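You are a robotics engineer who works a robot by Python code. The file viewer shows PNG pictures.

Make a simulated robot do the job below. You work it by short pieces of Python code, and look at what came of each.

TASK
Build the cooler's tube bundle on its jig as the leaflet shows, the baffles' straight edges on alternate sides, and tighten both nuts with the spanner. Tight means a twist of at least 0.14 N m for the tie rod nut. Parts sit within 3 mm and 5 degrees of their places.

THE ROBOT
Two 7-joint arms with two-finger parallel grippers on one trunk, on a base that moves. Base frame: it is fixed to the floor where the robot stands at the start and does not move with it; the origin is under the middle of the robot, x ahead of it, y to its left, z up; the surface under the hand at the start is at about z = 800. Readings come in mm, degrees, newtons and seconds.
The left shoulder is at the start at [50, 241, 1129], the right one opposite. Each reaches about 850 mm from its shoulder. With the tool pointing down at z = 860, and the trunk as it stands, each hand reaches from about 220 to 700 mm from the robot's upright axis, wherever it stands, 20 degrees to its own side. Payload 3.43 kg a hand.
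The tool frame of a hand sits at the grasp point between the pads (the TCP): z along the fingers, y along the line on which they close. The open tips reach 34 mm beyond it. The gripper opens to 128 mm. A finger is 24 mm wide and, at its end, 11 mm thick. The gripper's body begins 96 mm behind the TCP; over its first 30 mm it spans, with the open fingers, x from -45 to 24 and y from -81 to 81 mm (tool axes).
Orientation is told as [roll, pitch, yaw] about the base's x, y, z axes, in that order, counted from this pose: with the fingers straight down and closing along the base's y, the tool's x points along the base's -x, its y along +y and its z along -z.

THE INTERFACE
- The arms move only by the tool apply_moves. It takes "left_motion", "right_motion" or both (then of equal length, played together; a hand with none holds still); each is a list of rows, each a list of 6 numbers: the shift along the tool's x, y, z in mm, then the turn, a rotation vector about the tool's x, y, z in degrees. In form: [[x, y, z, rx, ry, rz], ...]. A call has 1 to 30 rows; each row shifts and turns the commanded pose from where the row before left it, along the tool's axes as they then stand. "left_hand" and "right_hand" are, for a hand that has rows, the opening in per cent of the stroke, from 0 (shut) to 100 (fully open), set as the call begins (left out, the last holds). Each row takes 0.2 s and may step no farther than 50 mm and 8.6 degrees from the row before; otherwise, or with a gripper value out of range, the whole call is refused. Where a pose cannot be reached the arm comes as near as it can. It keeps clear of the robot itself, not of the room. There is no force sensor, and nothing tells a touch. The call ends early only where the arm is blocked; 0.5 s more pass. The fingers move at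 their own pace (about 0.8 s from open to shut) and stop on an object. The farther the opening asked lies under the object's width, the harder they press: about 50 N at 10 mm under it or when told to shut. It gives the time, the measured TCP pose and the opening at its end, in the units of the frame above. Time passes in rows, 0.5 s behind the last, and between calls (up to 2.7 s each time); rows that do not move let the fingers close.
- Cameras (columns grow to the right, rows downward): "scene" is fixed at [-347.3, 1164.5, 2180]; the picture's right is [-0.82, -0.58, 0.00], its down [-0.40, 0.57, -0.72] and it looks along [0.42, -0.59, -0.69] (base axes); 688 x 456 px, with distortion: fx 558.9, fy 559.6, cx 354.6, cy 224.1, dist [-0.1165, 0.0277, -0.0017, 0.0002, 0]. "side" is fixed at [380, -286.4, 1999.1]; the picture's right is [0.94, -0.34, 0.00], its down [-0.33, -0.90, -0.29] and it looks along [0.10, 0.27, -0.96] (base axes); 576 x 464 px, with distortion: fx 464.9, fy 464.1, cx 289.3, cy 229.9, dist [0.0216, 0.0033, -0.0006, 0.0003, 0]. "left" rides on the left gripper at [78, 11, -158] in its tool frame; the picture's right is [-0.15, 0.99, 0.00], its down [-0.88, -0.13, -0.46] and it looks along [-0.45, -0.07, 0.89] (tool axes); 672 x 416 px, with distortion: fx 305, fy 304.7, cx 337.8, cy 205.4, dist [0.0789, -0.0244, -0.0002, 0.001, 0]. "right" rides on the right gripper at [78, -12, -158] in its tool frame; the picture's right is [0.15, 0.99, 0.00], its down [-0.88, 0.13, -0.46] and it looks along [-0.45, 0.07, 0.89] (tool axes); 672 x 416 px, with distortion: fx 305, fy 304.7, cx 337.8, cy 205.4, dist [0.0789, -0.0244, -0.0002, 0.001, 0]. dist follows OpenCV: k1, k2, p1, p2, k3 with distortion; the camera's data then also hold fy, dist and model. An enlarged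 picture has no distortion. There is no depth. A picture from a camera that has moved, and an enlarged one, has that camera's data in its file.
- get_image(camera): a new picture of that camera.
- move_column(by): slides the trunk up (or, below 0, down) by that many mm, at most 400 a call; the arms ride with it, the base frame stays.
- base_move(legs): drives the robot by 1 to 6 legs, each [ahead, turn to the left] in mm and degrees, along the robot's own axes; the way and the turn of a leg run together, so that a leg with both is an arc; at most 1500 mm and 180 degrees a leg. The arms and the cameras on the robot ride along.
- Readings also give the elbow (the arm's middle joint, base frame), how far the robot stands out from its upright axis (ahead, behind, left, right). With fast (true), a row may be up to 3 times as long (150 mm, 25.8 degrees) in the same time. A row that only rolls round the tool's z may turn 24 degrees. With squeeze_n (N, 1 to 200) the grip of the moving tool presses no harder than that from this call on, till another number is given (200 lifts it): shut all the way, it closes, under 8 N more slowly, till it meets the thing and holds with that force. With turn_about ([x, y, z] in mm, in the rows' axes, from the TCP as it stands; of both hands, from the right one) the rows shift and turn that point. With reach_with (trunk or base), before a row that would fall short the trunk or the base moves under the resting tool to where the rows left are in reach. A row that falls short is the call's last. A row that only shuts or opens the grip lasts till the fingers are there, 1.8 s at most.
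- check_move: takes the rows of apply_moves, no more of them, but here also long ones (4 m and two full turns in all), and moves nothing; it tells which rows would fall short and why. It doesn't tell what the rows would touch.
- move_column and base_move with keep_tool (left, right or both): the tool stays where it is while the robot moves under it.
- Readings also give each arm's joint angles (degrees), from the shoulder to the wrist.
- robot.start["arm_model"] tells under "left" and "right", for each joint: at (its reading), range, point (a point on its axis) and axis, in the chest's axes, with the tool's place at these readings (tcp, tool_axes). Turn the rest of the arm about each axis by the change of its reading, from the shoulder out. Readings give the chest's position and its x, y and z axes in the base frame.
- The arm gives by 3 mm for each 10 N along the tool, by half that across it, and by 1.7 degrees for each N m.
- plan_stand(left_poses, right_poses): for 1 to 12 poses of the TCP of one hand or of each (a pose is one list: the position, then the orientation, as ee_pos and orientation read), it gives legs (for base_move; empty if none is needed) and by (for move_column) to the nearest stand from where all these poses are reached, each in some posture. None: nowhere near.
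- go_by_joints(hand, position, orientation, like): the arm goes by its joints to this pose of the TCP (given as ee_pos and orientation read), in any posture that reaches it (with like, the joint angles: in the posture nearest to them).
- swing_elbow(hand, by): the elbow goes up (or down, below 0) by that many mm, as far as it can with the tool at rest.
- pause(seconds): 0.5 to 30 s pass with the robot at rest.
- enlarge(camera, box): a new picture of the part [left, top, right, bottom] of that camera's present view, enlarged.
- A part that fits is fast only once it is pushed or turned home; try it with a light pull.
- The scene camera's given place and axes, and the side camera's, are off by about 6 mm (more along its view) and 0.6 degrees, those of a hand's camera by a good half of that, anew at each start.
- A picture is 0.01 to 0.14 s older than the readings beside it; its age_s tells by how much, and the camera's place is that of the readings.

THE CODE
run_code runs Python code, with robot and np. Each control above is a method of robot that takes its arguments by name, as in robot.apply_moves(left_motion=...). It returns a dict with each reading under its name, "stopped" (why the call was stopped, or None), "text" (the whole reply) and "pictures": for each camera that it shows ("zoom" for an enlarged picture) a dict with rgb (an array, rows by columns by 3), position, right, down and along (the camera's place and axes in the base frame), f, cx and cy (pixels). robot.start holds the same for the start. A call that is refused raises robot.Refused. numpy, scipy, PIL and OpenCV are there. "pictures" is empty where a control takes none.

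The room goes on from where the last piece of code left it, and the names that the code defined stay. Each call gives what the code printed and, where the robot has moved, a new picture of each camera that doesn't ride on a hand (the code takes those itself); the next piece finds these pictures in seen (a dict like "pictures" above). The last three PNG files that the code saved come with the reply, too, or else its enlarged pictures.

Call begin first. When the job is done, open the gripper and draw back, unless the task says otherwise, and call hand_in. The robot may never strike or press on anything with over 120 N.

Request:
begin()

```text
The code runs in /workdir/runs/start0.
time_s: 0.0
left_ee_pos: [302.2, 41.4, 1123.2]
left_orientation: [-0.1, 0.1, 0.0]
left_opening: 128.0
left_joint angles: [112.9, 18.6, -68.5, 106.9, -59.2, 108.9, -82.1]
left_elbow: [324.3, 322.4, 1251.8]
right_ee_pos: [256.8, -163.1, 1123.5]
right_orientation: [0.1, 0.0, 0.0]
right_opening: 128.0
right_joint angles: [109.1, 40.4, -57.4, 124.5, -48.9, 115.2, -81.8]
right_elbow: [278.6, -431.7, 1221.3]
trunk travel left (down, up): [-300.0, 101.0]
robot x, y, heading: [0.5, -0.5, -0.0]
stands out: [387.0, 280.0, 384.0, 499.0]
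chest position: [0.1, 0.4, 1129.5]
chest axes: [[1.0, 0.0, 0.0], [0.0, 1.0, 0.0], [0.0, 0.0, 1.0]]
at 0 s; pictures: scene, side
```

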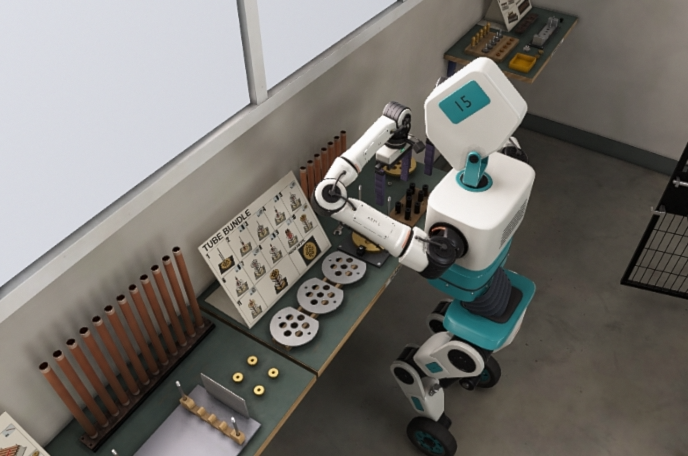

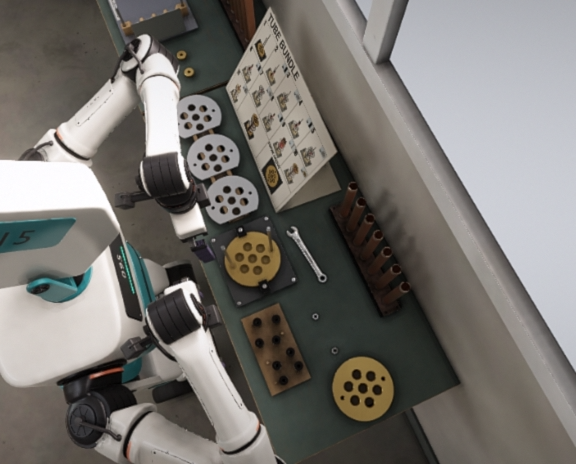

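```python
from PIL import Image
def save(p,name):
    Image.fromarray(p['rgb']).save(name)
r=robot.enlarge(camera='scene',box=[190,165,340,335]); save(r['pictures']['zoom'],'a.png')
print(r['pictures']['zoom']['rgb'].shape, r['text'])
r=robot.enlarge(camera='side',box=[200,190,340,320]); save(r['pictures']['zoom'],'b.png')
r=robot.enlarge(camera='side',box=[230,270,430,430]); save(r['pictures']['zoom'],'c.png')
print(robot.start.keys()); print(robot.start['arm_model'])
```

```text
(452, 688, 3) 2.63 times; it has an f, cx and cy of its own
dict_keys(['stopped', 'text', 'time_s', 'left_ee_pos', 'left_orientation', 'left_opening', 'left_joint angles', 'left_elbow', 'right_ee_pos', 'right_orientation', 'right_opening', 'right_joint angles', 'right_elbow', 'trunk travel left (down, up)', 'robot x, y, heading', 'stands out', 'chest position', 'chest axes', 'pictures', 'arm_model'])
{'left': {'at': [112.87, 18.62, -68.53, 106.95, -59.23, 108.92, -82.15], 'range': [[-66.0, 170.0], [-23.0, 147.0], [-147.0, 147.0], [2.0, 144.0], [-164.0, 164.0], [-115.0, 115.0], [-172.0, 172.0]], 'point': [[50.0, 176.7, 0.0], [50.0, 241.1, 0.0], [131.2, 270.8, 34.3], [323.3, 322.5, 123.2], [328.4, 233.6, 164.2], [302.2, 42.5, 230.7], [302.2, 42.4, 175.7]], 'axis': [[0.0, -1.0, 0.0], [-0.3887, 0.0, 0.9214], [-0.8731, -0.3193, -0.3684], [0.4694, -0.3469, -0.812], [0.1287, 0.9367, -0.3258], [0.9907, -0.1359, 0.0007], [-0.0005, 0.0016, 1.0]], 'slides': [False, False, False, False, False, False, False], 'tcp': [302.3, 42.1, -5.3], 'tool_axes': [[-1.0, -0.0007, -0.0005], [-0.0007, 1.0, -0.0016], [0.0005, -0.0016, -1.0]]}, 'right': {'at': [109.07, 40.39, -57.39, 124.55, -48.9, 115.16, -81.85], 'range': [[-66.0, 170.0], [-23.0, 147.0], [-147.0, 147.0], [2.0, 144.0], [-164.0, 164.0], [-115.0, 115.0], [-172.0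, 172.0]], 'point': [[50.0, -176.8, 0.0], [50.0, -241.2, 0.0], [116.9, -301.4, 23.1], [280.0, -429.2, 90.9], [283.3, -346.6, 143.6], [257.1, -163.8, 230.4], [257.1, -163.8, 175.4]], 'axis': [[0.0, -1.0, 0.0], [0.3268, 0.0, -0.9451], [0.7199, -0.648, 0.2489], [-0.6053, -0.4105, 0.682], [-0.1284, 0.8959, 0.4253], [-0.9899, -0.1419, 0.0], [0.0, 0.0002, -1.0]], 'slides': [False, False, False, False, False, False, False], 'tcp': [257.1, -163.8, -5.6], 'tool_axes': [[-1.0, -0.0001, 0.0], [-0.0001, 1.0, 0.0002], [0.0, 0.0002, -1.0]]}}
at 0 s; pictures: a.png, b.png, c.png
```

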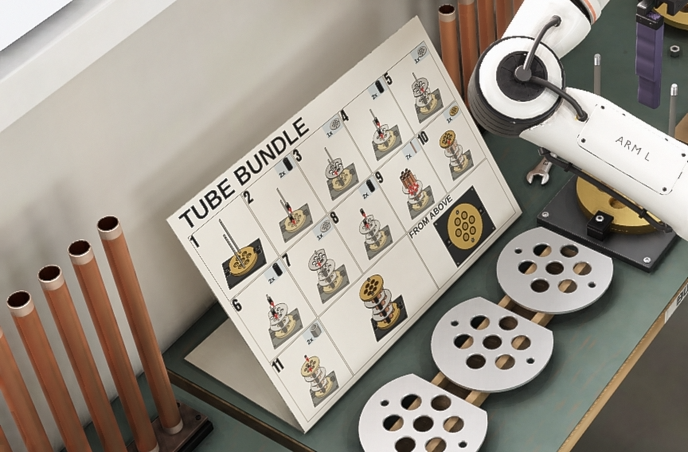

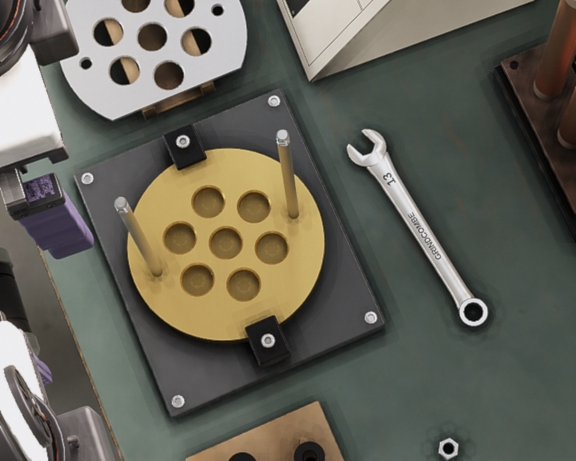

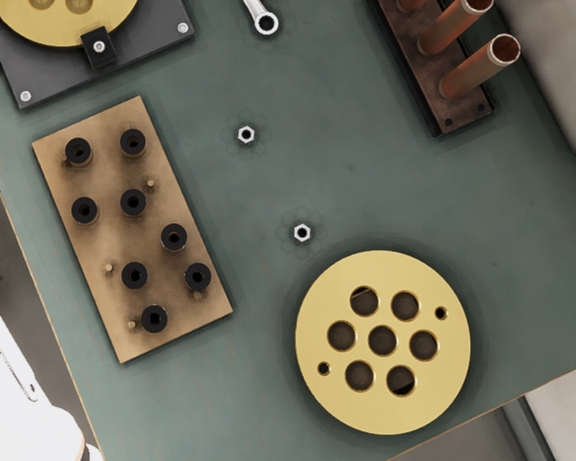

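```python
r=robot.enlarge(camera='scene',box=[195,195,275,275]); save(r['pictures']['zoom'],'a.png')
r=robot.enlarge(camera='scene',box=[255,175,335,255]); save(r['pictures']['zoom'],'b.png')
r=robot.enlarge(camera='scene',box=[220,245,320,330]); save(r['pictures']['zoom'],'c.png')
```

```text
at 0 s; pictures: a.png, b.png, c.png
```

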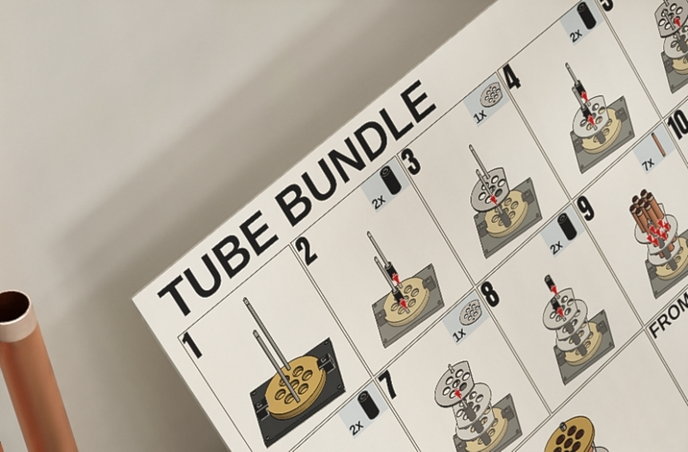

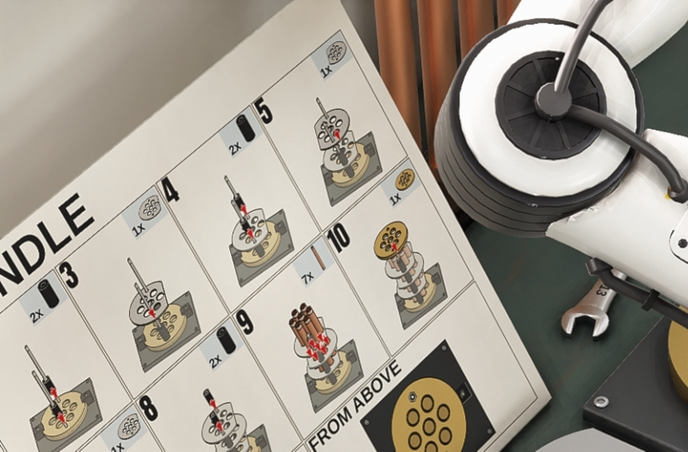

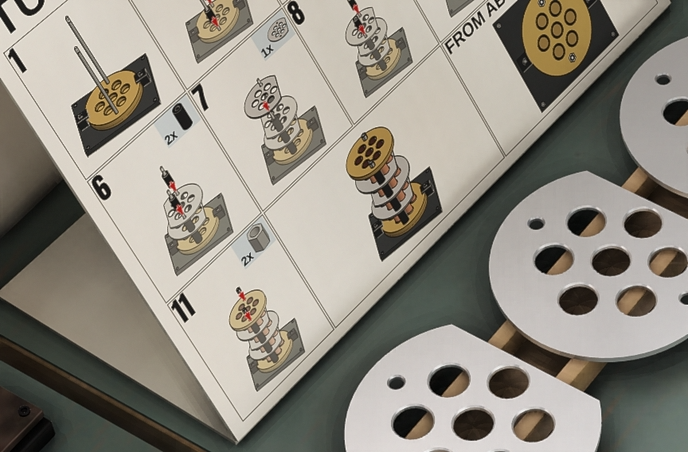

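```python
L=robot.get_image(camera='left'); save(L['pictures']['left'],'a.png')
R=robot.get_image(camera='right'); save(R['pictures']['right'],'b.png')
print({k:v for k,v in L['pictures']['left'].items() if k!='rgb'})
print(L['text'])
print({k:v for k,v in robot.start['pictures']['side'].items() if k!='rgb'})
```

```text
{'position': array([ 224.2,   54.8, 1281.5]), 'right': array([ 0.1465,  0.9892, -0.0012]), 'down': array([ 0.8802, -0.1297,  0.4564]), 'along': array([ 0.4513, -0.0679, -0.8898]), 'f': 305.0, 'cx': 337.8, 'cy': 205.4, 'fy': 304.7, 'dist': array([ 0.0789, -0.0244, -0.0002,  0.001 ,  0.    ]), 'model': 'radial', 'age_s': 0.028}
taken
{'position': array([ 380. , -286.4, 1999.1]), 'right': array([ 0.9396, -0.3424,  0.    ]), 'down': array([-0.328, -0.9  , -0.287]), 'along': array([ 0.0983,  0.2696, -0.9579]), 'f': 464.9, 'cx': 289.3, 'cy': 229.9, 'fy': 464.1, 'dist': array([ 0.0216,  0.0033, -0.0006,  0.0003,  0.    ]), 'model': 'radial', 'age_s': 0.065}
at 0 s; pictures: a.png, b.png
```

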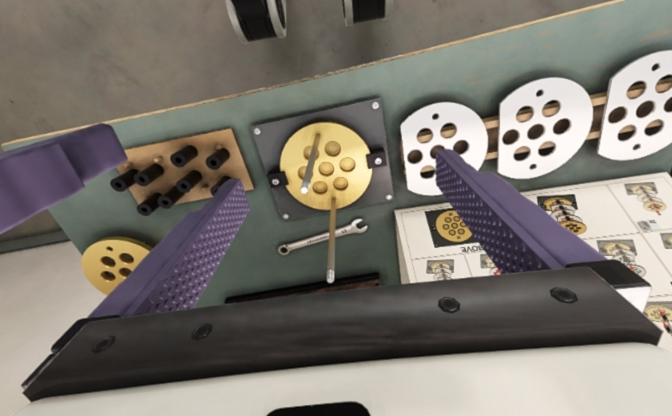

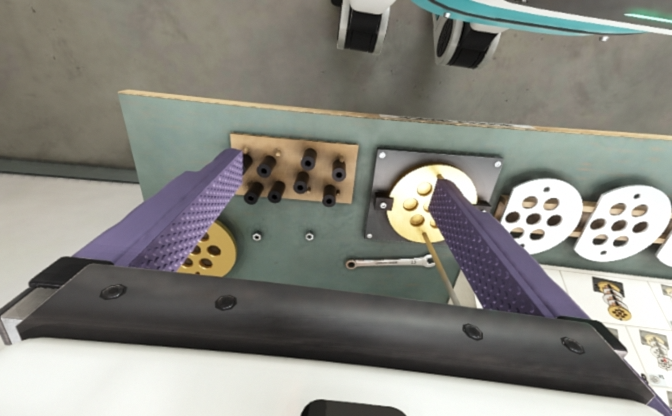

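```python
lib = r'''
import numpy as np, cv2, time
from PIL import Image, ImageDraw
from scipy.spatial.transform import Rotation as Rot
from scipy.optimize import least_squares
np.set_printoptions(precision=2, suppress=True, linewidth=160)
R0=np.diag([-1.,1,-1])
def o2R(o): return Rot.from_euler('xyz',o,degrees=True).as_matrix()@R0
def R2o(R): return Rot.from_matrix(R@R0.T).as_euler('xyz',degrees=True)
def save(p,name):
    Image.fromarray(p['rgb'] if isinstance(p,dict) else p).save(name)
def camR(p): 
    M=np.array([p['right'],p['down'],p['along']],float).T
    u,s,vt=np.linalg.svd(M); return u@vt
def Kd(p):
    K=np.array([[p['f'],0,p['cx']],[0,p.get('fy',p['f']),p['cy']],[0,0,1.]])
    d=np.array(p['dist'],float) if p.get('dist') is not None else np.zeros(5)
    return K,d
def ray(p,uv):
    K,d=Kd(p)
    n=cv2.undistortPointsIter(np.array(uv,float).reshape(-1,1,2),K,d,None,None,(3,50,1e-9)).reshape(-1,2)
    v=np.c_[n,np.ones(len(n))]@camR(p).T
    v/=np.linalg.norm(v,axis=1)[:,None]
    return v[0] if np.ndim(uv)==1 else v
def onz(p,uv,z):
    v=ray(p,uv); c=np.array(p['position'],float)
    t=(z-c[2])/v[...,2]
    return c+v*np.asarray(t)[...,None]
def proj(p,X):
    X=np.array(X,float); K,d=Kd(p)
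    Y=(X.reshape(-1,3)-p['position'])@camR(p)
    uv=cv2.projectPoints(Y.reshape(-1,1,3),np.zeros(3),np.zeros(3),K,d)[0].reshape(-1,2)
    return uv[0] if X.ndim==1 else uv
def tri(obs):
    A=np.zeros((3,3));b=np.zeros(3)
    for p,uv in obs:
        v=ray(p,uv);P=np.eye(3)-np.outer(v,v);A+=P;b+=P@np.array(p['position'],float)
    X=np.linalg.solve(A,b)
    return X,[round(float(np.linalg.norm(np.cross(X-p['position'],ray(p,uv)))),2) for p,uv in obs]
'''
open('lib.py','w').write(lib); exec(lib)
S=robot.start['pictures']['side']; C=robot.start['pictures']['scene']
Lp=L['pictures']['left']; Rp=R['pictures']['right']
for n,uv in dict(jig=(252.5,258),nut1=(315,316.5),nut2=(335,351),sheet=(363,388),b1=(232,200),b2=(213,158),b3=(197,116),spn_open=(293,232),spn_ring=(323,278),tray=(276,349),leaf_bl=(277,211),leaf_tl=(337,152),leaf_t=(270,7),leaf_b=(226,87)).items():
    print(n,onz(S,uv,805))
print(tri([(S,(315,316.5)),(Rp,(310,237))]))
print(tri([(S,(335,351)),(Rp,(257,237))]))
print(tri([(S,(323,278)),(Rp,(351,264)),(Lp,(284,250))]))
print(tri([(S,(277,211)),(C,(332,244)),(Lp,(395,209))]))
print(tri([(S,(270,7)),(C,(198,247))]))
print(tri([(S,(337,152)),(C,(292,171))]))
print(tri([(S,(226,87)),(C,(249,328))]))
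```

```text
jig [384.97  10.18 805.  ]
nut1 [ 485.08 -188.57  805.  ]
nut2 [ 501.42 -284.69  805.  ]
sheet [ 533.1  -388.57  805.  ]
b1 [384.63 183.6  805.  ]
b2 [373.46 321.43 805.  ]
b3 [369.84 463.92 805.  ]
spn_open [509.81  40.79 805.  ]
spn_ring [ 540.05 -103.16  805.  ]
tray [ 365.33 -230.05  805.  ]
leaf_bl [489.52 111.54 805.  ]
leaf_tl [707.53 219.46 805.  ]
leaf_t [694.24 751.45 805.  ]
leaf_b [477.98 526.9  805.  ]
(array([ 484.5 , -184.86,  821.26]), [5.09, 5.09])
(array([ 502.38, -279.66,  813.85]), [5.37, 5.37])
(array([541.93, -98.01, 808.13]), [5.98, 3.2, 2.96])
(array([489.48, 114.85, 801.36]), [2.04, 0.84, 2.6])
(array([ 631.31,  535.85, 1056.11]), [3.4, 3.4])
(array([ 640.78,  115.54, 1051.44]), [0.89, 0.89])
(array([482.18, 536.59, 794.21]), [3.76, 3.76])
at 0 s; pictures: none, as the robot has not moved
```

```python
lib2 = r'''
ST={}
def upd(r):
    for k,v in r.items():
        if k not in('pictures','text'): ST[k]=v
    if r.get('stopped'): print('STOPPED:',r['stopped'])
    return r
def pose(h): return np.array(ST[h+'_ee_pos'],float), o2R(ST[h+'_orientation'])
def rows_to(p0,Ra,p1,Rb,step=40,ang=7.5,n=None):
    rv=Rot.from_matrix(Ra.T@Rb).as_rotvec(degrees=True)
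    if n is None: n=max(1,int(np.ceil(max(np.linalg.norm(p1-p0)/step,np.linalg.norm(rv)/ang))))
    rows=[];Rc=Ra.copy();dR=Rot.from_rotvec(rv/n,degrees=True).as_matrix()
    for i in range(n):
        rows.append([float(x) for x in np.r_[Rc.T@((p1-p0)/n),rv/n]]); Rc=Rc@dR
    return rows
def run_rows(h,rows,hand=None,**kw):
    r=None
    for i in range(0,len(rows),30):
        a={h+'_motion':rows[i:i+30]}
        if hand is not None: a[h+'_hand']=float(hand)
        r=upd(robot.apply_moves(**a,**kw))
        if r['stopped']: print(r['text']); break
    return r
def go(h,p=None,o=None,step=40,ang=7.5,hand=None,v=True,**kw):
    p0,Ra=pose(h)
    p1=p0 if p is None else np.array(p,float)
    Rb=Ra if o is None else (np.array(o) if np.ndim(o)==2 else o2R(o))
    r=run_rows(h,rows_to(p0,Ra,p1,Rb,step,ang),hand,**kw)
    if v: show(h)
    return r
def chk(h,p,o):
    p0,Ra=pose(h); Rb=np.array(o) if np.ndim(o)==2 else o2R(o)
    return robot.check_move(**{h+'_motion':rows_to(p0,Ra,np.array(p,float),Rb,step=60,ang=10)})['text']
def show(h): print(h,np.array(ST[h+'_ee_pos']),np.array(ST[h+'_orientation']),'open',ST[h+'_opening'],'q',np.round(ST[h+'_joint angles']).astype(int),'t',ST['time_s'])
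def shot(c,name=None):
    p=robot.get_image(camera=c)['pictures'][c]
    if c in('left','right'): p['tcp']=pose(c)
    if name: save(p,name)
    return p
def zoom(c,box,name=None):
    p=robot.enlarge(camera=c,box=[int(round(x)) for x in box])['pictures']['zoom']
    if c in('left','right'): p['tcp']=pose(c)
    if name: save(p,name)
    return p
'''
open('lib2.py','w').write(lib2); exec(lib2)
upd(robot.start)
print(chk('left',[470,325,1080],[0,-33,0]))
```

```text
every row is in reach
at 0 s; pictures: scene, side
```

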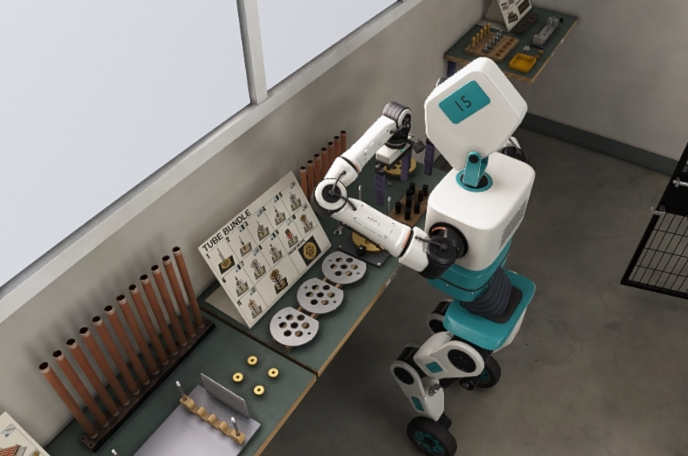

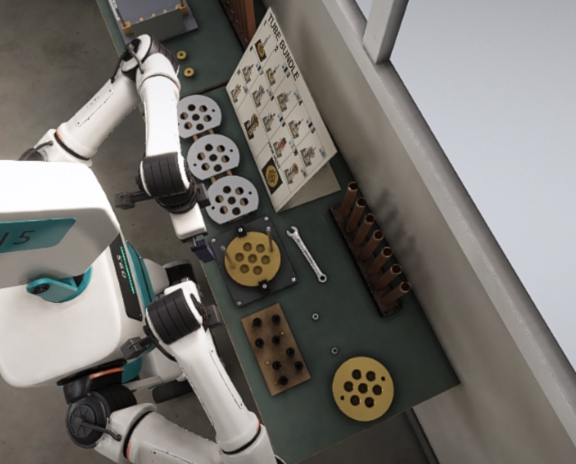

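```python
print(o2R([0,-33,0])[:,2])
r=go('left',[470,325,1080],[0,-33,0])
p=shot('left'); save(p['rgb'][::-1,::-1],'a.png')
```

```text
[ 0.54  0.   -0.84]
left [ 470.5  323.9 1080.4] [ -0.3 -32.9   0. ] open 128.0 q [ 108   73  -80  120  -96   88 -133] t 2.3
at 2 s; pictures: scene, side, a.png
```

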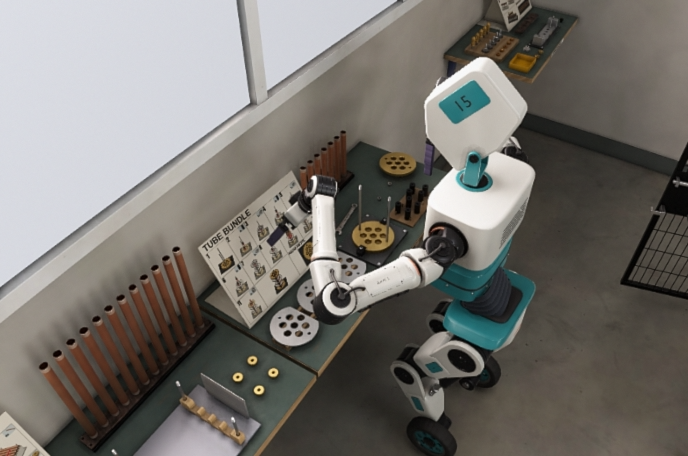

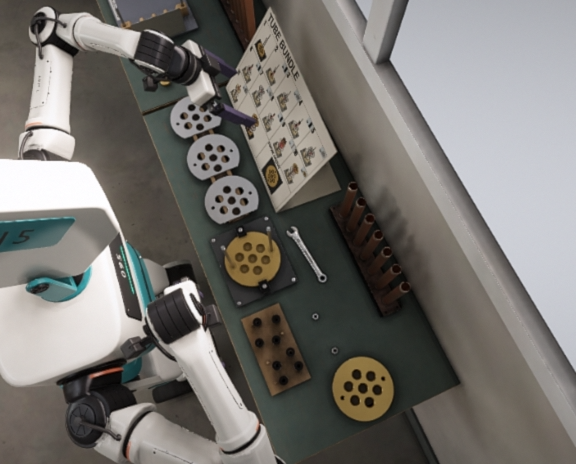

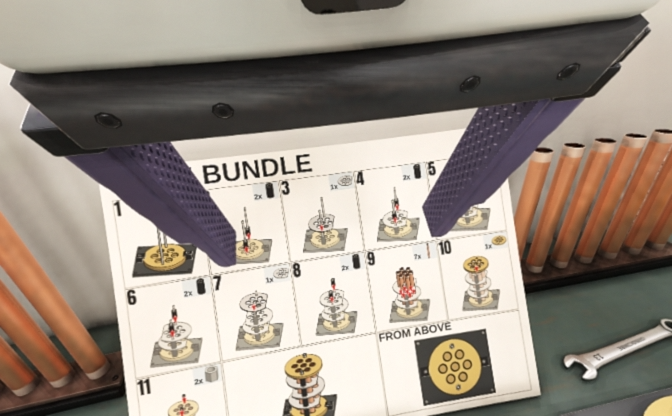

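```python
def zf(c,box,name):
    b=[672-box[2],416-box[3],672-box[0],416-box[1]]
    p=zoom(c,b); save(p['rgb'][::-1,::-1],name); return p
zf('left',[235,160,435,270],'a.png')
zf('left',[130,260,370,370],'b.png')
zf('left',[360,225,530,340],'c.png')
```

```text
at 2 s; pictures: a.png, b.png, c.png
```

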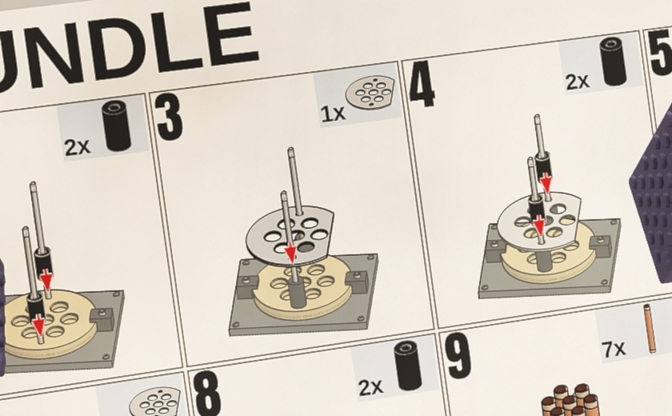

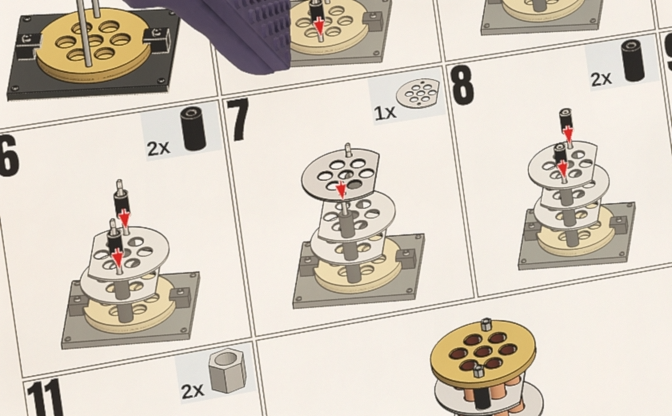

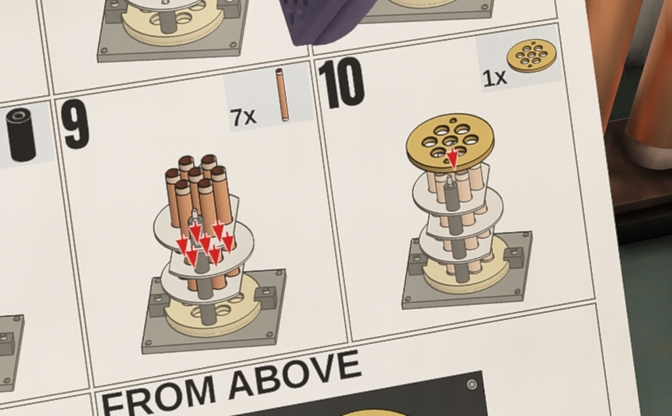

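```python
r=go('left',[440,325,1040],[0,-18,0])
p=shot('left'); save(p['rgb'][::-1,::-1],'a.png')
uv=proj(p,[[510,420,840],[510,200,840]]);print(672-uv[:,0],416-uv[:,1])
zf('left',[110,260,350,400],'b.png')
zf('left',[350,220,560,380],'c.png')
```

```text
left [ 439.6  323.7 1038. ] [  0.2 -18.2   0.3] open 128.0 q [ 106   70  -81  117  -88   96 -133] t 3.2
[254.35 436.87] [301.05 274.41]
at 3 s; pictures: scene, side, a.png, b.png, c.png
```

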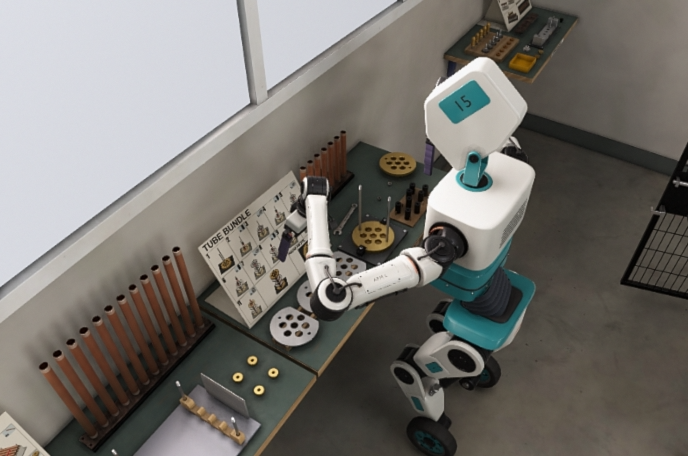

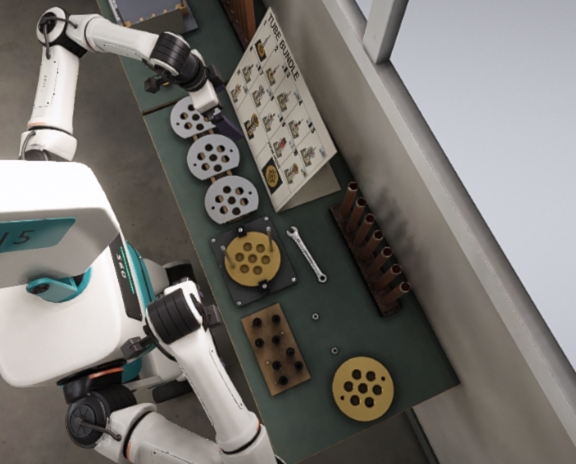

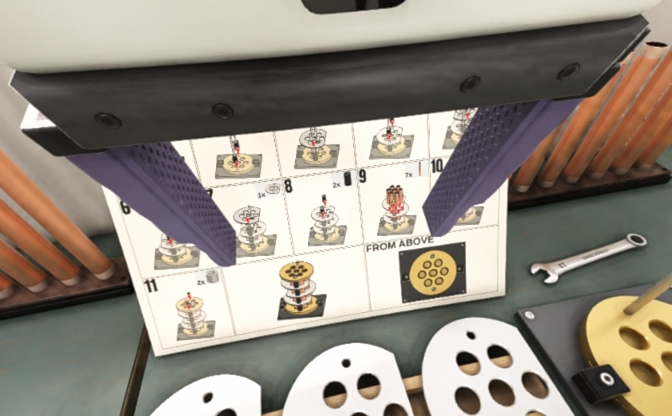

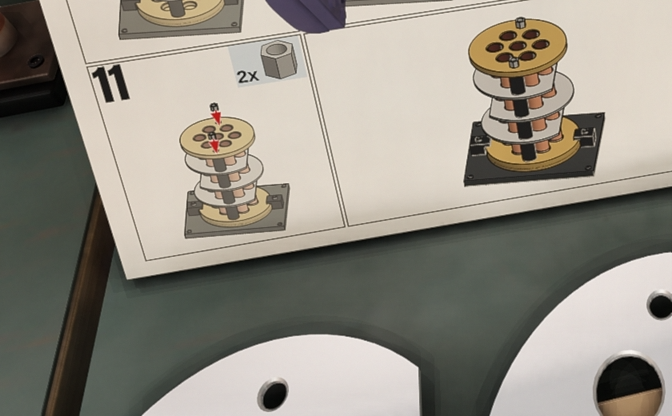

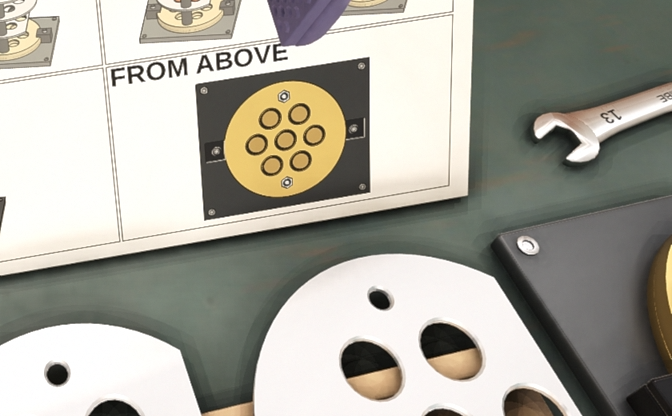

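```python
r=go('left',[380,300,1130],[0,0,0])
z1=zoom('side',[200,205,310,310],'a.png')
z2=zoom('scene',[335,175,435,270],'b.png')
z3=zoom('scene',[290,120,440,230],'c.png')
```

```text
left [ 377.9  301.  1132.7] [ 0.2 -0.3 -0.2] open 128.0 q [ 126   59  -90  103  -63  116 -130] t 4.3
at 4 s; pictures: scene, side, a.png, b.png, c.png
```

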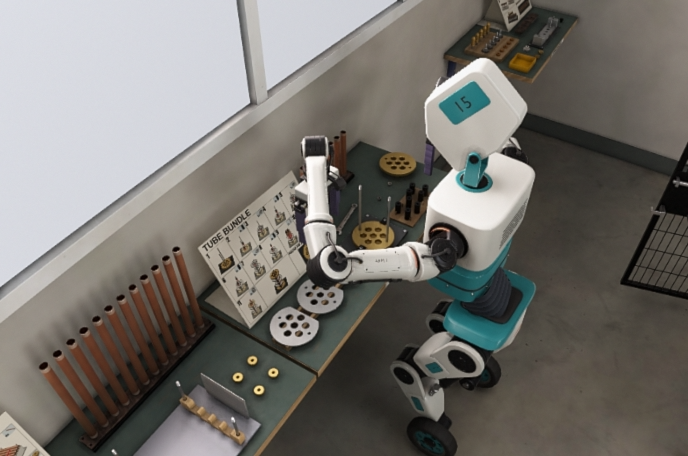

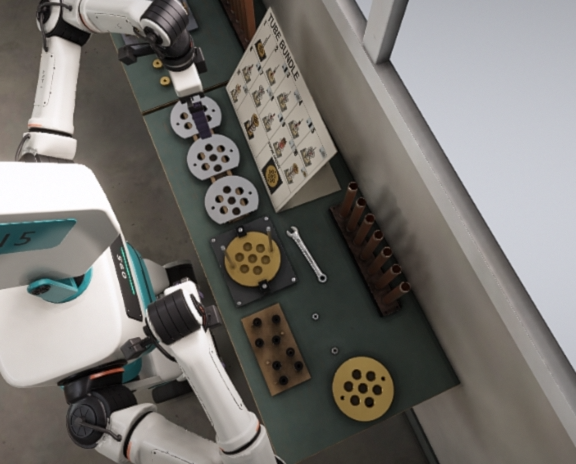

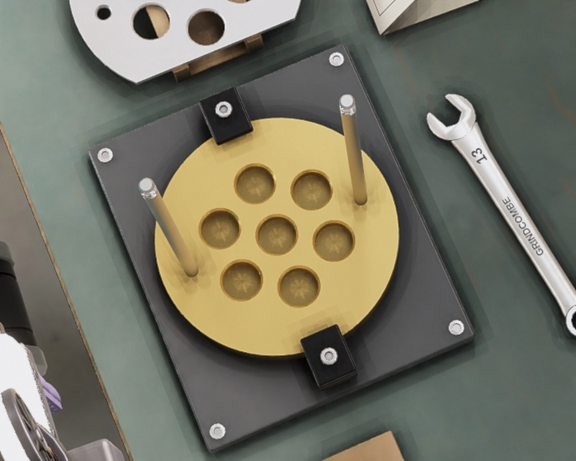

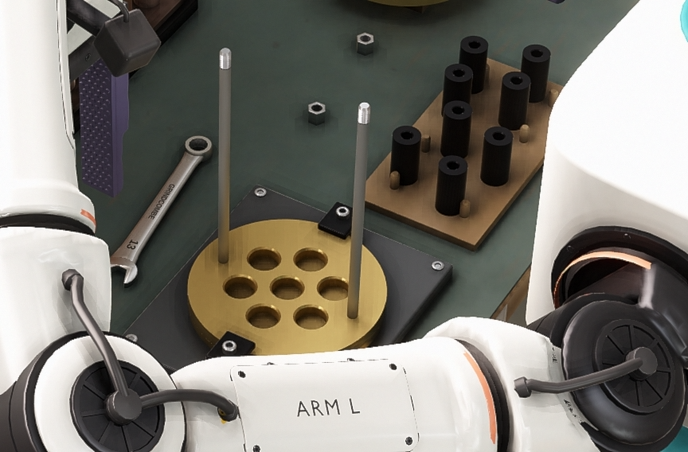

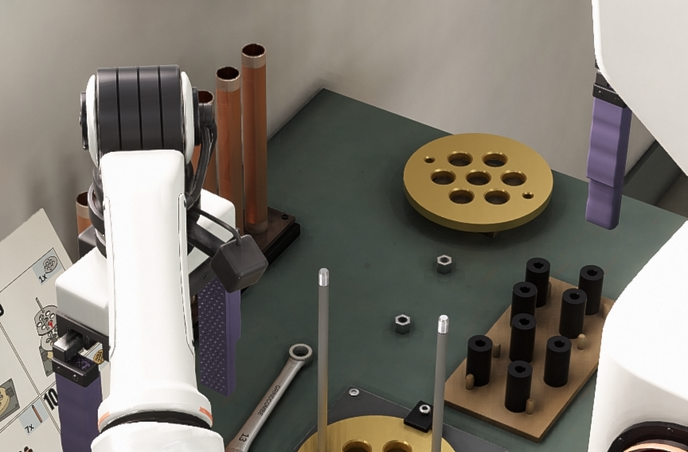

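```python
print('rodF tip',tri([(z1,(347,100)),(z2,(225,50))]))
print('rodN tip',tri([(z1,(146,184)),(z2,(364,105))]))
print('rodF base',tri([(z1,(360,201)),(z2,(223,260))]))
print('rodN base',tri([(z1,(192,273)),(z2,(353,315))]))
print('center',tri([(z1,(276,235)),(z2,(287,288))]))
print('screw',tri([(z1,(456,327)),(z2,(261,192))]),tri([(z1,(217,431)),(z2,(438,265))]))
print('tube top',tri([(S,(406,287)),(z3,(254,50))]))
print('sheet',tri([(S,(363,388)),(z3,(478,177))]))
r=upd(robot.pause(seconds=1)); show('left'); print(r['text'])
r=upd(robot.pause(seconds=1)); show('left')
```

```text
rodF tip (array([ 441.44,   11.92, 1015.37]), [2.31, 2.31])
rodN tip (array([ 333.01,    4.99, 1015.28]), [2.5, 2.5])
rodF base (array([440.98,  10.86, 814.08]), [3.4, 3.4])
rodN base (array([332.53,   3.3 , 814.14]), [3.08, 3.08])
center (array([386.65,   8.08, 814.24]), [3.0, 3.0])
screw (array([468.86, -78.51, 799.93]), [2.44, 2.44]) (array([316.28, -88.34, 800.52]), [2.86, 2.86])
tube top (array([ 674.51, -212.62, 1006.53]), [1.35, 1.35])
sheet (array([ 533.69, -386.46,  817.4 ]), [2.41, 2.41])
left [ 378.3  302.  1132.7] [ 0.2 -0.2 -0.2] open 128.0 q [ 126   59  -89  103  -63  115 -130] t 5.3
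time_s: 5.3
left_ee_pos: [378.3, 302.0, 1132.7]
left_orientation: [0.2, -0.2, -0.2]
left_opening: 128.0
left_joint angles: [125.9, 58.6, -89.4, 102.8, -63.2, 115.4, -129.9]
left_elbow: [191.9, 495.0, 1230.9]
right_ee_pos: [256.8, -163.1, 1123.4]
right_orientation: [0.1, 0.0, 0.0]
right_opening: 128.0
right_joint angles: [109.3, 40.3, -57.3, 124.2, -48.7, 115.3, -81.9]
right_elbow: [282.3, -427.4, 1216.3]
trunk travel left (down, up): [-300.0, 101.0]
robot x, y, heading: [0.5, -0.5, -0.0]
stands out: [426.0, 280.0, 558.0, 499.0]
chest position: [-0.2, -0.7, 1126.5]
chest axes: [[1.0, 0.0, 0.0], [0.0, 1.0, 0.0], [0.0, 0.0, 1.0]]
left [ 378.3  302.1 1132.7] [ 0.1 -0.2 -0.2] open 128.0 q [ 126   59  -89  103  -63  115 -130] t 6.3
at 6 s; pictures: scene, side
```

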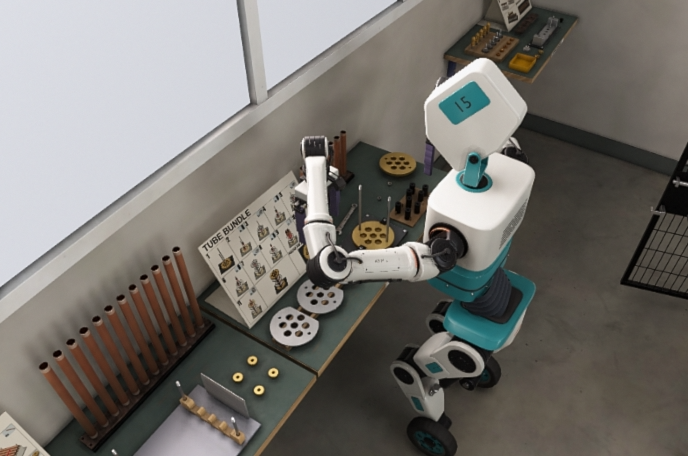

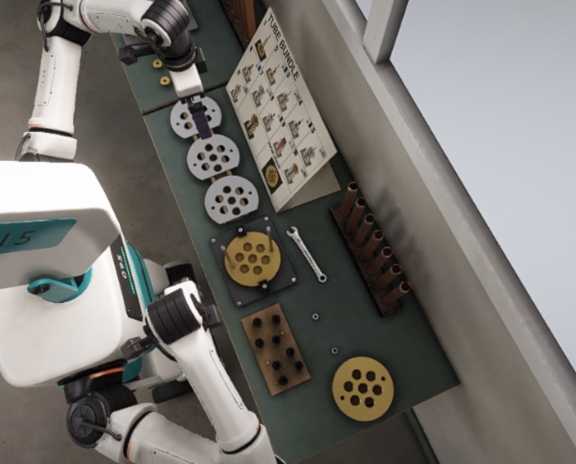

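```python
r=upd(robot.move_column(by=95)); show('left'); show('right')
print(chk('right',[400,-60,1100],[0,0,0]))
go('right',[400,-40,1110],[0,0,0])
p=shot('right','a.png')
```

```text
left [ 378.5  301.  1226.9] [ 0.1  0.  -0.1] open 128.0 q [ 126   59  -90  103  -63  115 -130] t 8.0
right [ 256.9 -163.8 1218.4] [0.1 0.  0. ] open 128.0 q [109  40 -57 125 -49 115 -82] t 8.0
every row is in reach
right [ 401.4  -42.1 1111.3] [-0.2  0.2  0. ] open 128.0 q [106  20 -86 100 -73  97 -99] t 9.7
at 10 s; pictures: scene, side, a.png
```

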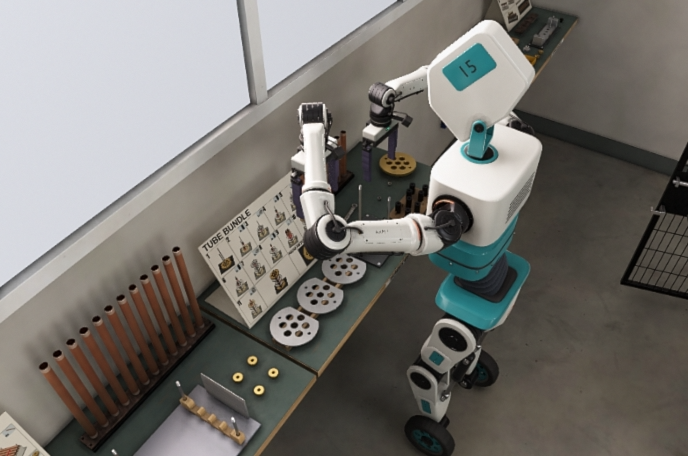

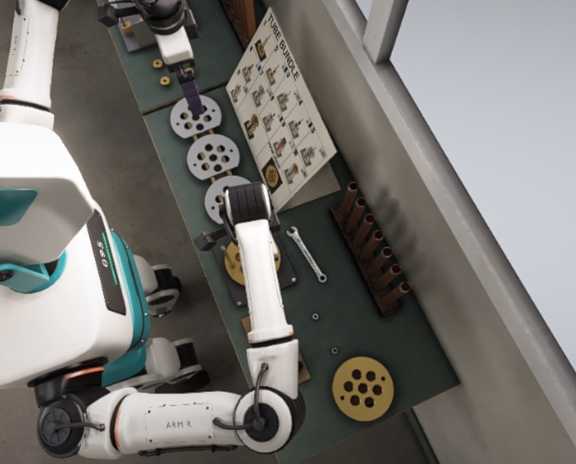

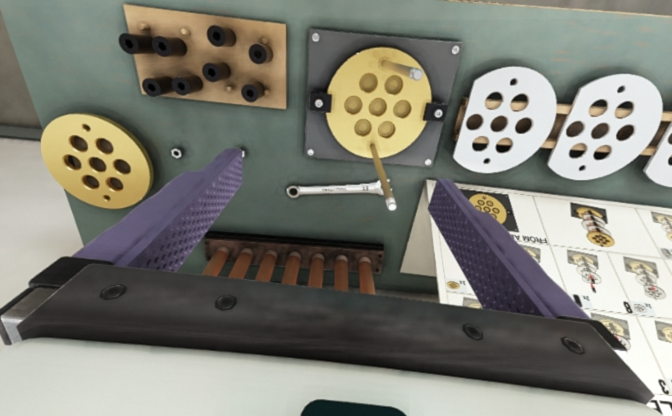

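```python
for i in range(3):
    go('right',[400,-40,1110],[0,0,0])
za=zoom('right',[290,20,480,175],'a.png')
zb=zoom('right',[440,55,580,185],'b.png')
zc=zoom('right',[30,100,190,215],'c.png')
print({k:v for k,v in zb.items() if k!='rgb'})
```

```text
right [ 400.9  -38.8 1109.6] [ 0.   0.  -0.1] open 128.0 q [106  20 -86 100 -73  96 -99] t 10.2
right [ 399.9  -39.  1108.4] [ 0.1  0.  -0.1] open 128.0 q [106  21 -87 101 -73  95 -99] t 10.9
right [ 399.   -40.1 1110.1] [ 0.   0.  -0.1] open 128.0 q [107  21 -87 100 -73  96 -99] t 11.4
{'position': array([ 323.6,  -50.8, 1269.1]), 'right': array([-0.15,  0.99, -0.  ]), 'down': array([0.88, 0.13, 0.46]), 'along': array([ 0.45,  0.07, -0.89]), 'f': 996.6, 'cx': -207.2, 'cy': 479.9, 'age_s': 0.041, 'tcp': (array([ 399. ,  -40.1, 1110.1]), array([[-1.,  0.,  0.],
       [ 0.,  1.,  0.],
       [ 0.,  0., -1.]]))}
at 11 s; pictures: scene, side, a.png, b.png, c.png
```

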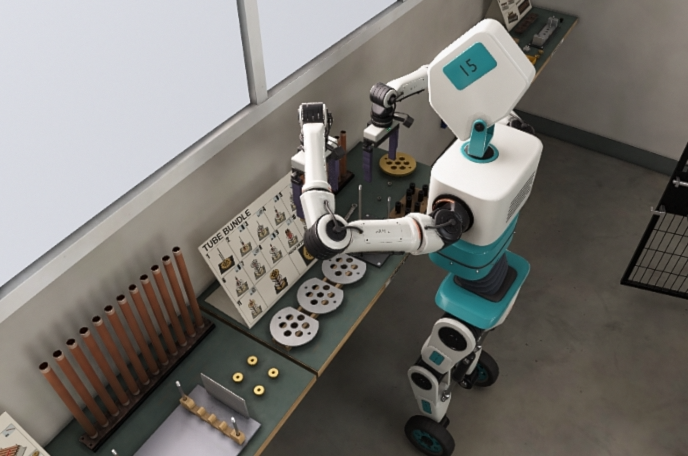

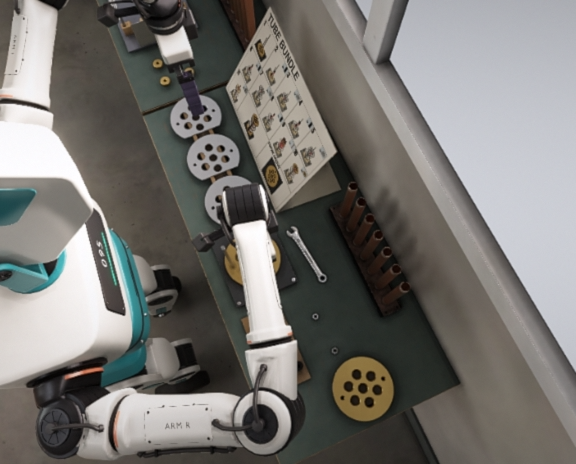

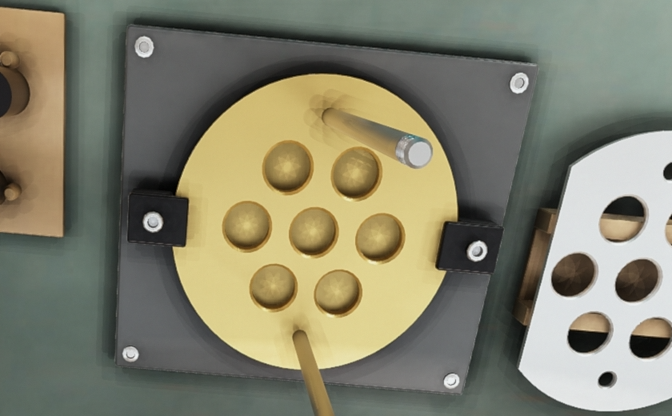

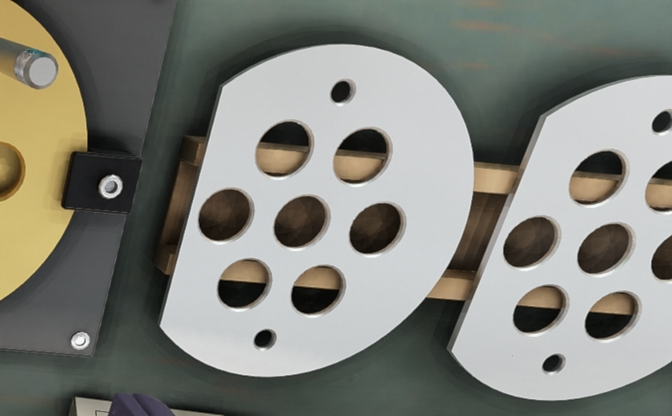

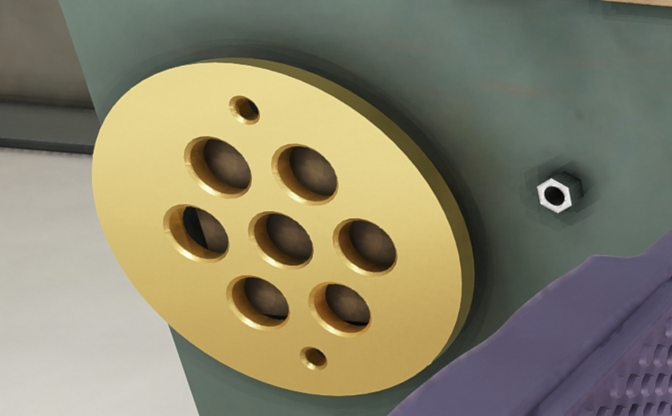

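```python
CAMN={}
def camnom(p):
    t,Rt=p['tcp']; return Rt.T@(np.array(p['position'])-t), Rt.T@camR(p)
CAMN['right']=camnom(p)
print(CAMN['right'])
def viewpose(h,X,o,d,uv=(338,110)):
    R_=o2R(o); c,Rc=CAMN[h]
    v=np.array([(uv[0]-337.8)/305,(uv[1]-205.4)/305,1]); v/=np.linalg.norm(v)
    return np.array(X)-R_@(c+Rc@v*d)
J=np.array([387,8,820.])
views=[([0,0,0],430),([0,15,0],450),([0,-15,0],440),([0,0,40],430),([0,0,80],430),([15,0,80],440),([-15,0,45],440),([0,0,-35],430),([20,0,0],440),([-15,0,0],440)]
for o,d in views:
    t=viewpose('right',J,o,d); print(o,t,chk('right',t,o)[:150])
```

```text
(array([  76.65,  -10.15, -158.3 ]), array([[ 0.15, -0.88, -0.45],
       [ 0.99,  0.13,  0.07],
       [ 0.  , -0.46,  0.89]]))
[0, 0, 0] [ 391.93    7.41 1085.54] every row is in reach
[0, 15, 0] [ 462.36    6.91 1095.12] every row is in reach
[0, -15, 0] [ 318.87    7.16 1086.86] every row is in reach
[0, 0, 40] [ 391.15   10.71 1085.54] every row is in reach
[0, 0, 80] [ 388.44   12.75 1085.54] every row is in reach
[15, 0, 80] [ 458.56   -1.31 1085.8 ] right hand would fall short: row 8, 9 (row 8: joint 6, 7 at its end (1 is at the shoulder); short by 8.0 mm and 9.0 degrees; another posture of the ar
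[-15, 0, 45] [ 339.48   60.13 1086.23] every row is in reach
[0, 0, -35] [ 390.7     4.69 1085.54] every row is in reach
[20, 0, 0] [ 390.26  -86.98 1078.5 ] every row is in reach
[-15, 0, 0] [ 390.26   78.47 1086.23] every row is in reach
at 11 s; pictures: scene, side
```

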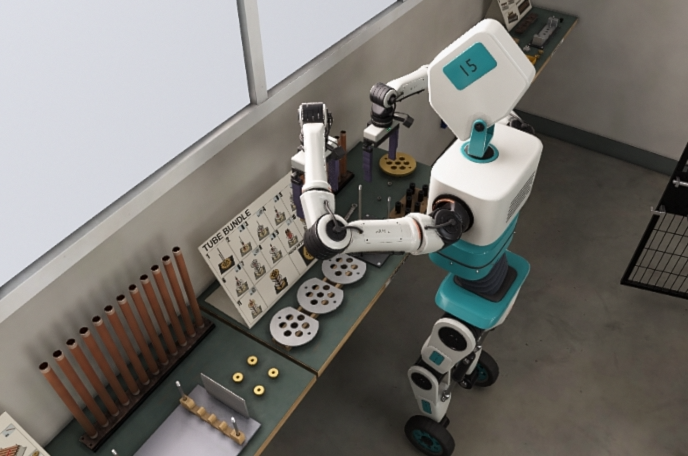

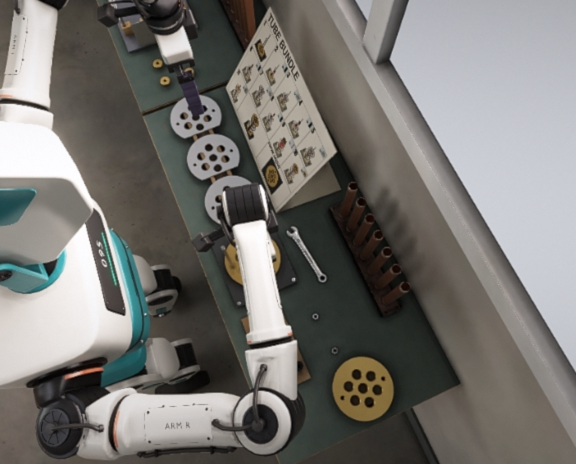

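```python
g=robot.get_image(camera='right'); print(g.keys())
go('right',[392,7,1090],[0,0,0])
for i in range(4):
    g=robot.get_image(camera='right'); pp=g['pictures']['right']; print(pp['position'],pp['along']*1000,{k:v for k,v in g.items() if k not in ('pictures','text')})
for i in range(3):
    upd(robot.pause(seconds=0.5)); show('right'); pp=shot('right'); print(pp['position'],pp['along']*1000,camnom(pp)[0])
```

```text
dict_keys(['stopped', 'text', 'taken', 'pictures'])
right [ 392.3    7.5 1088.8] [ 0.  -0.2  0.6] open 128.0 q [105  12 -88  97 -75  93 -95] t 12.3
[ 314.2   -2.8 1247.4] [ 453.9   70.3 -888.3] {'stopped': None, 'taken': ''}
[ 314.2   -2.8 1247.4] [ 453.9   70.3 -888.3] {'stopped': None, 'taken': ''}
[ 314.2   -2.8 1247.4] [ 453.9   70.3 -888.3] {'stopped': None, 'taken': ''}
[ 314.2   -2.8 1247.4] [ 453.9   70.3 -888.3] {'stopped': None, 'taken': ''}
right [ 392.3    7.3 1089.2] [ 0.1 -0.3  0.6] open 128.0 q [105  13 -88  97 -75  93 -95] t 12.8
[ 314.7   -5.4 1247.3] [ 456.2   72.2 -886.9] [  76.9   -11.61 -158.53]
right [ 392.3    7.3 1089.1] [ 0.1 -0.3  0.6] open 128.0 q [105  13 -88  97 -75  93 -95] t 13.3
[ 314.7   -5.4 1247.2] [ 456.   72. -887.] [  76.9   -11.61 -158.53]
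right [ 392.3    7.3 1089.1] [ 0.1 -0.3  0.6] open 128.0 q [105  13 -88  97 -75  93 -95] t 13.8
[ 314.7   -5.4 1247.2] [ 456.   72. -887.] [  76.9   -11.61 -158.53]
at 14 s; pictures: scene, side
```

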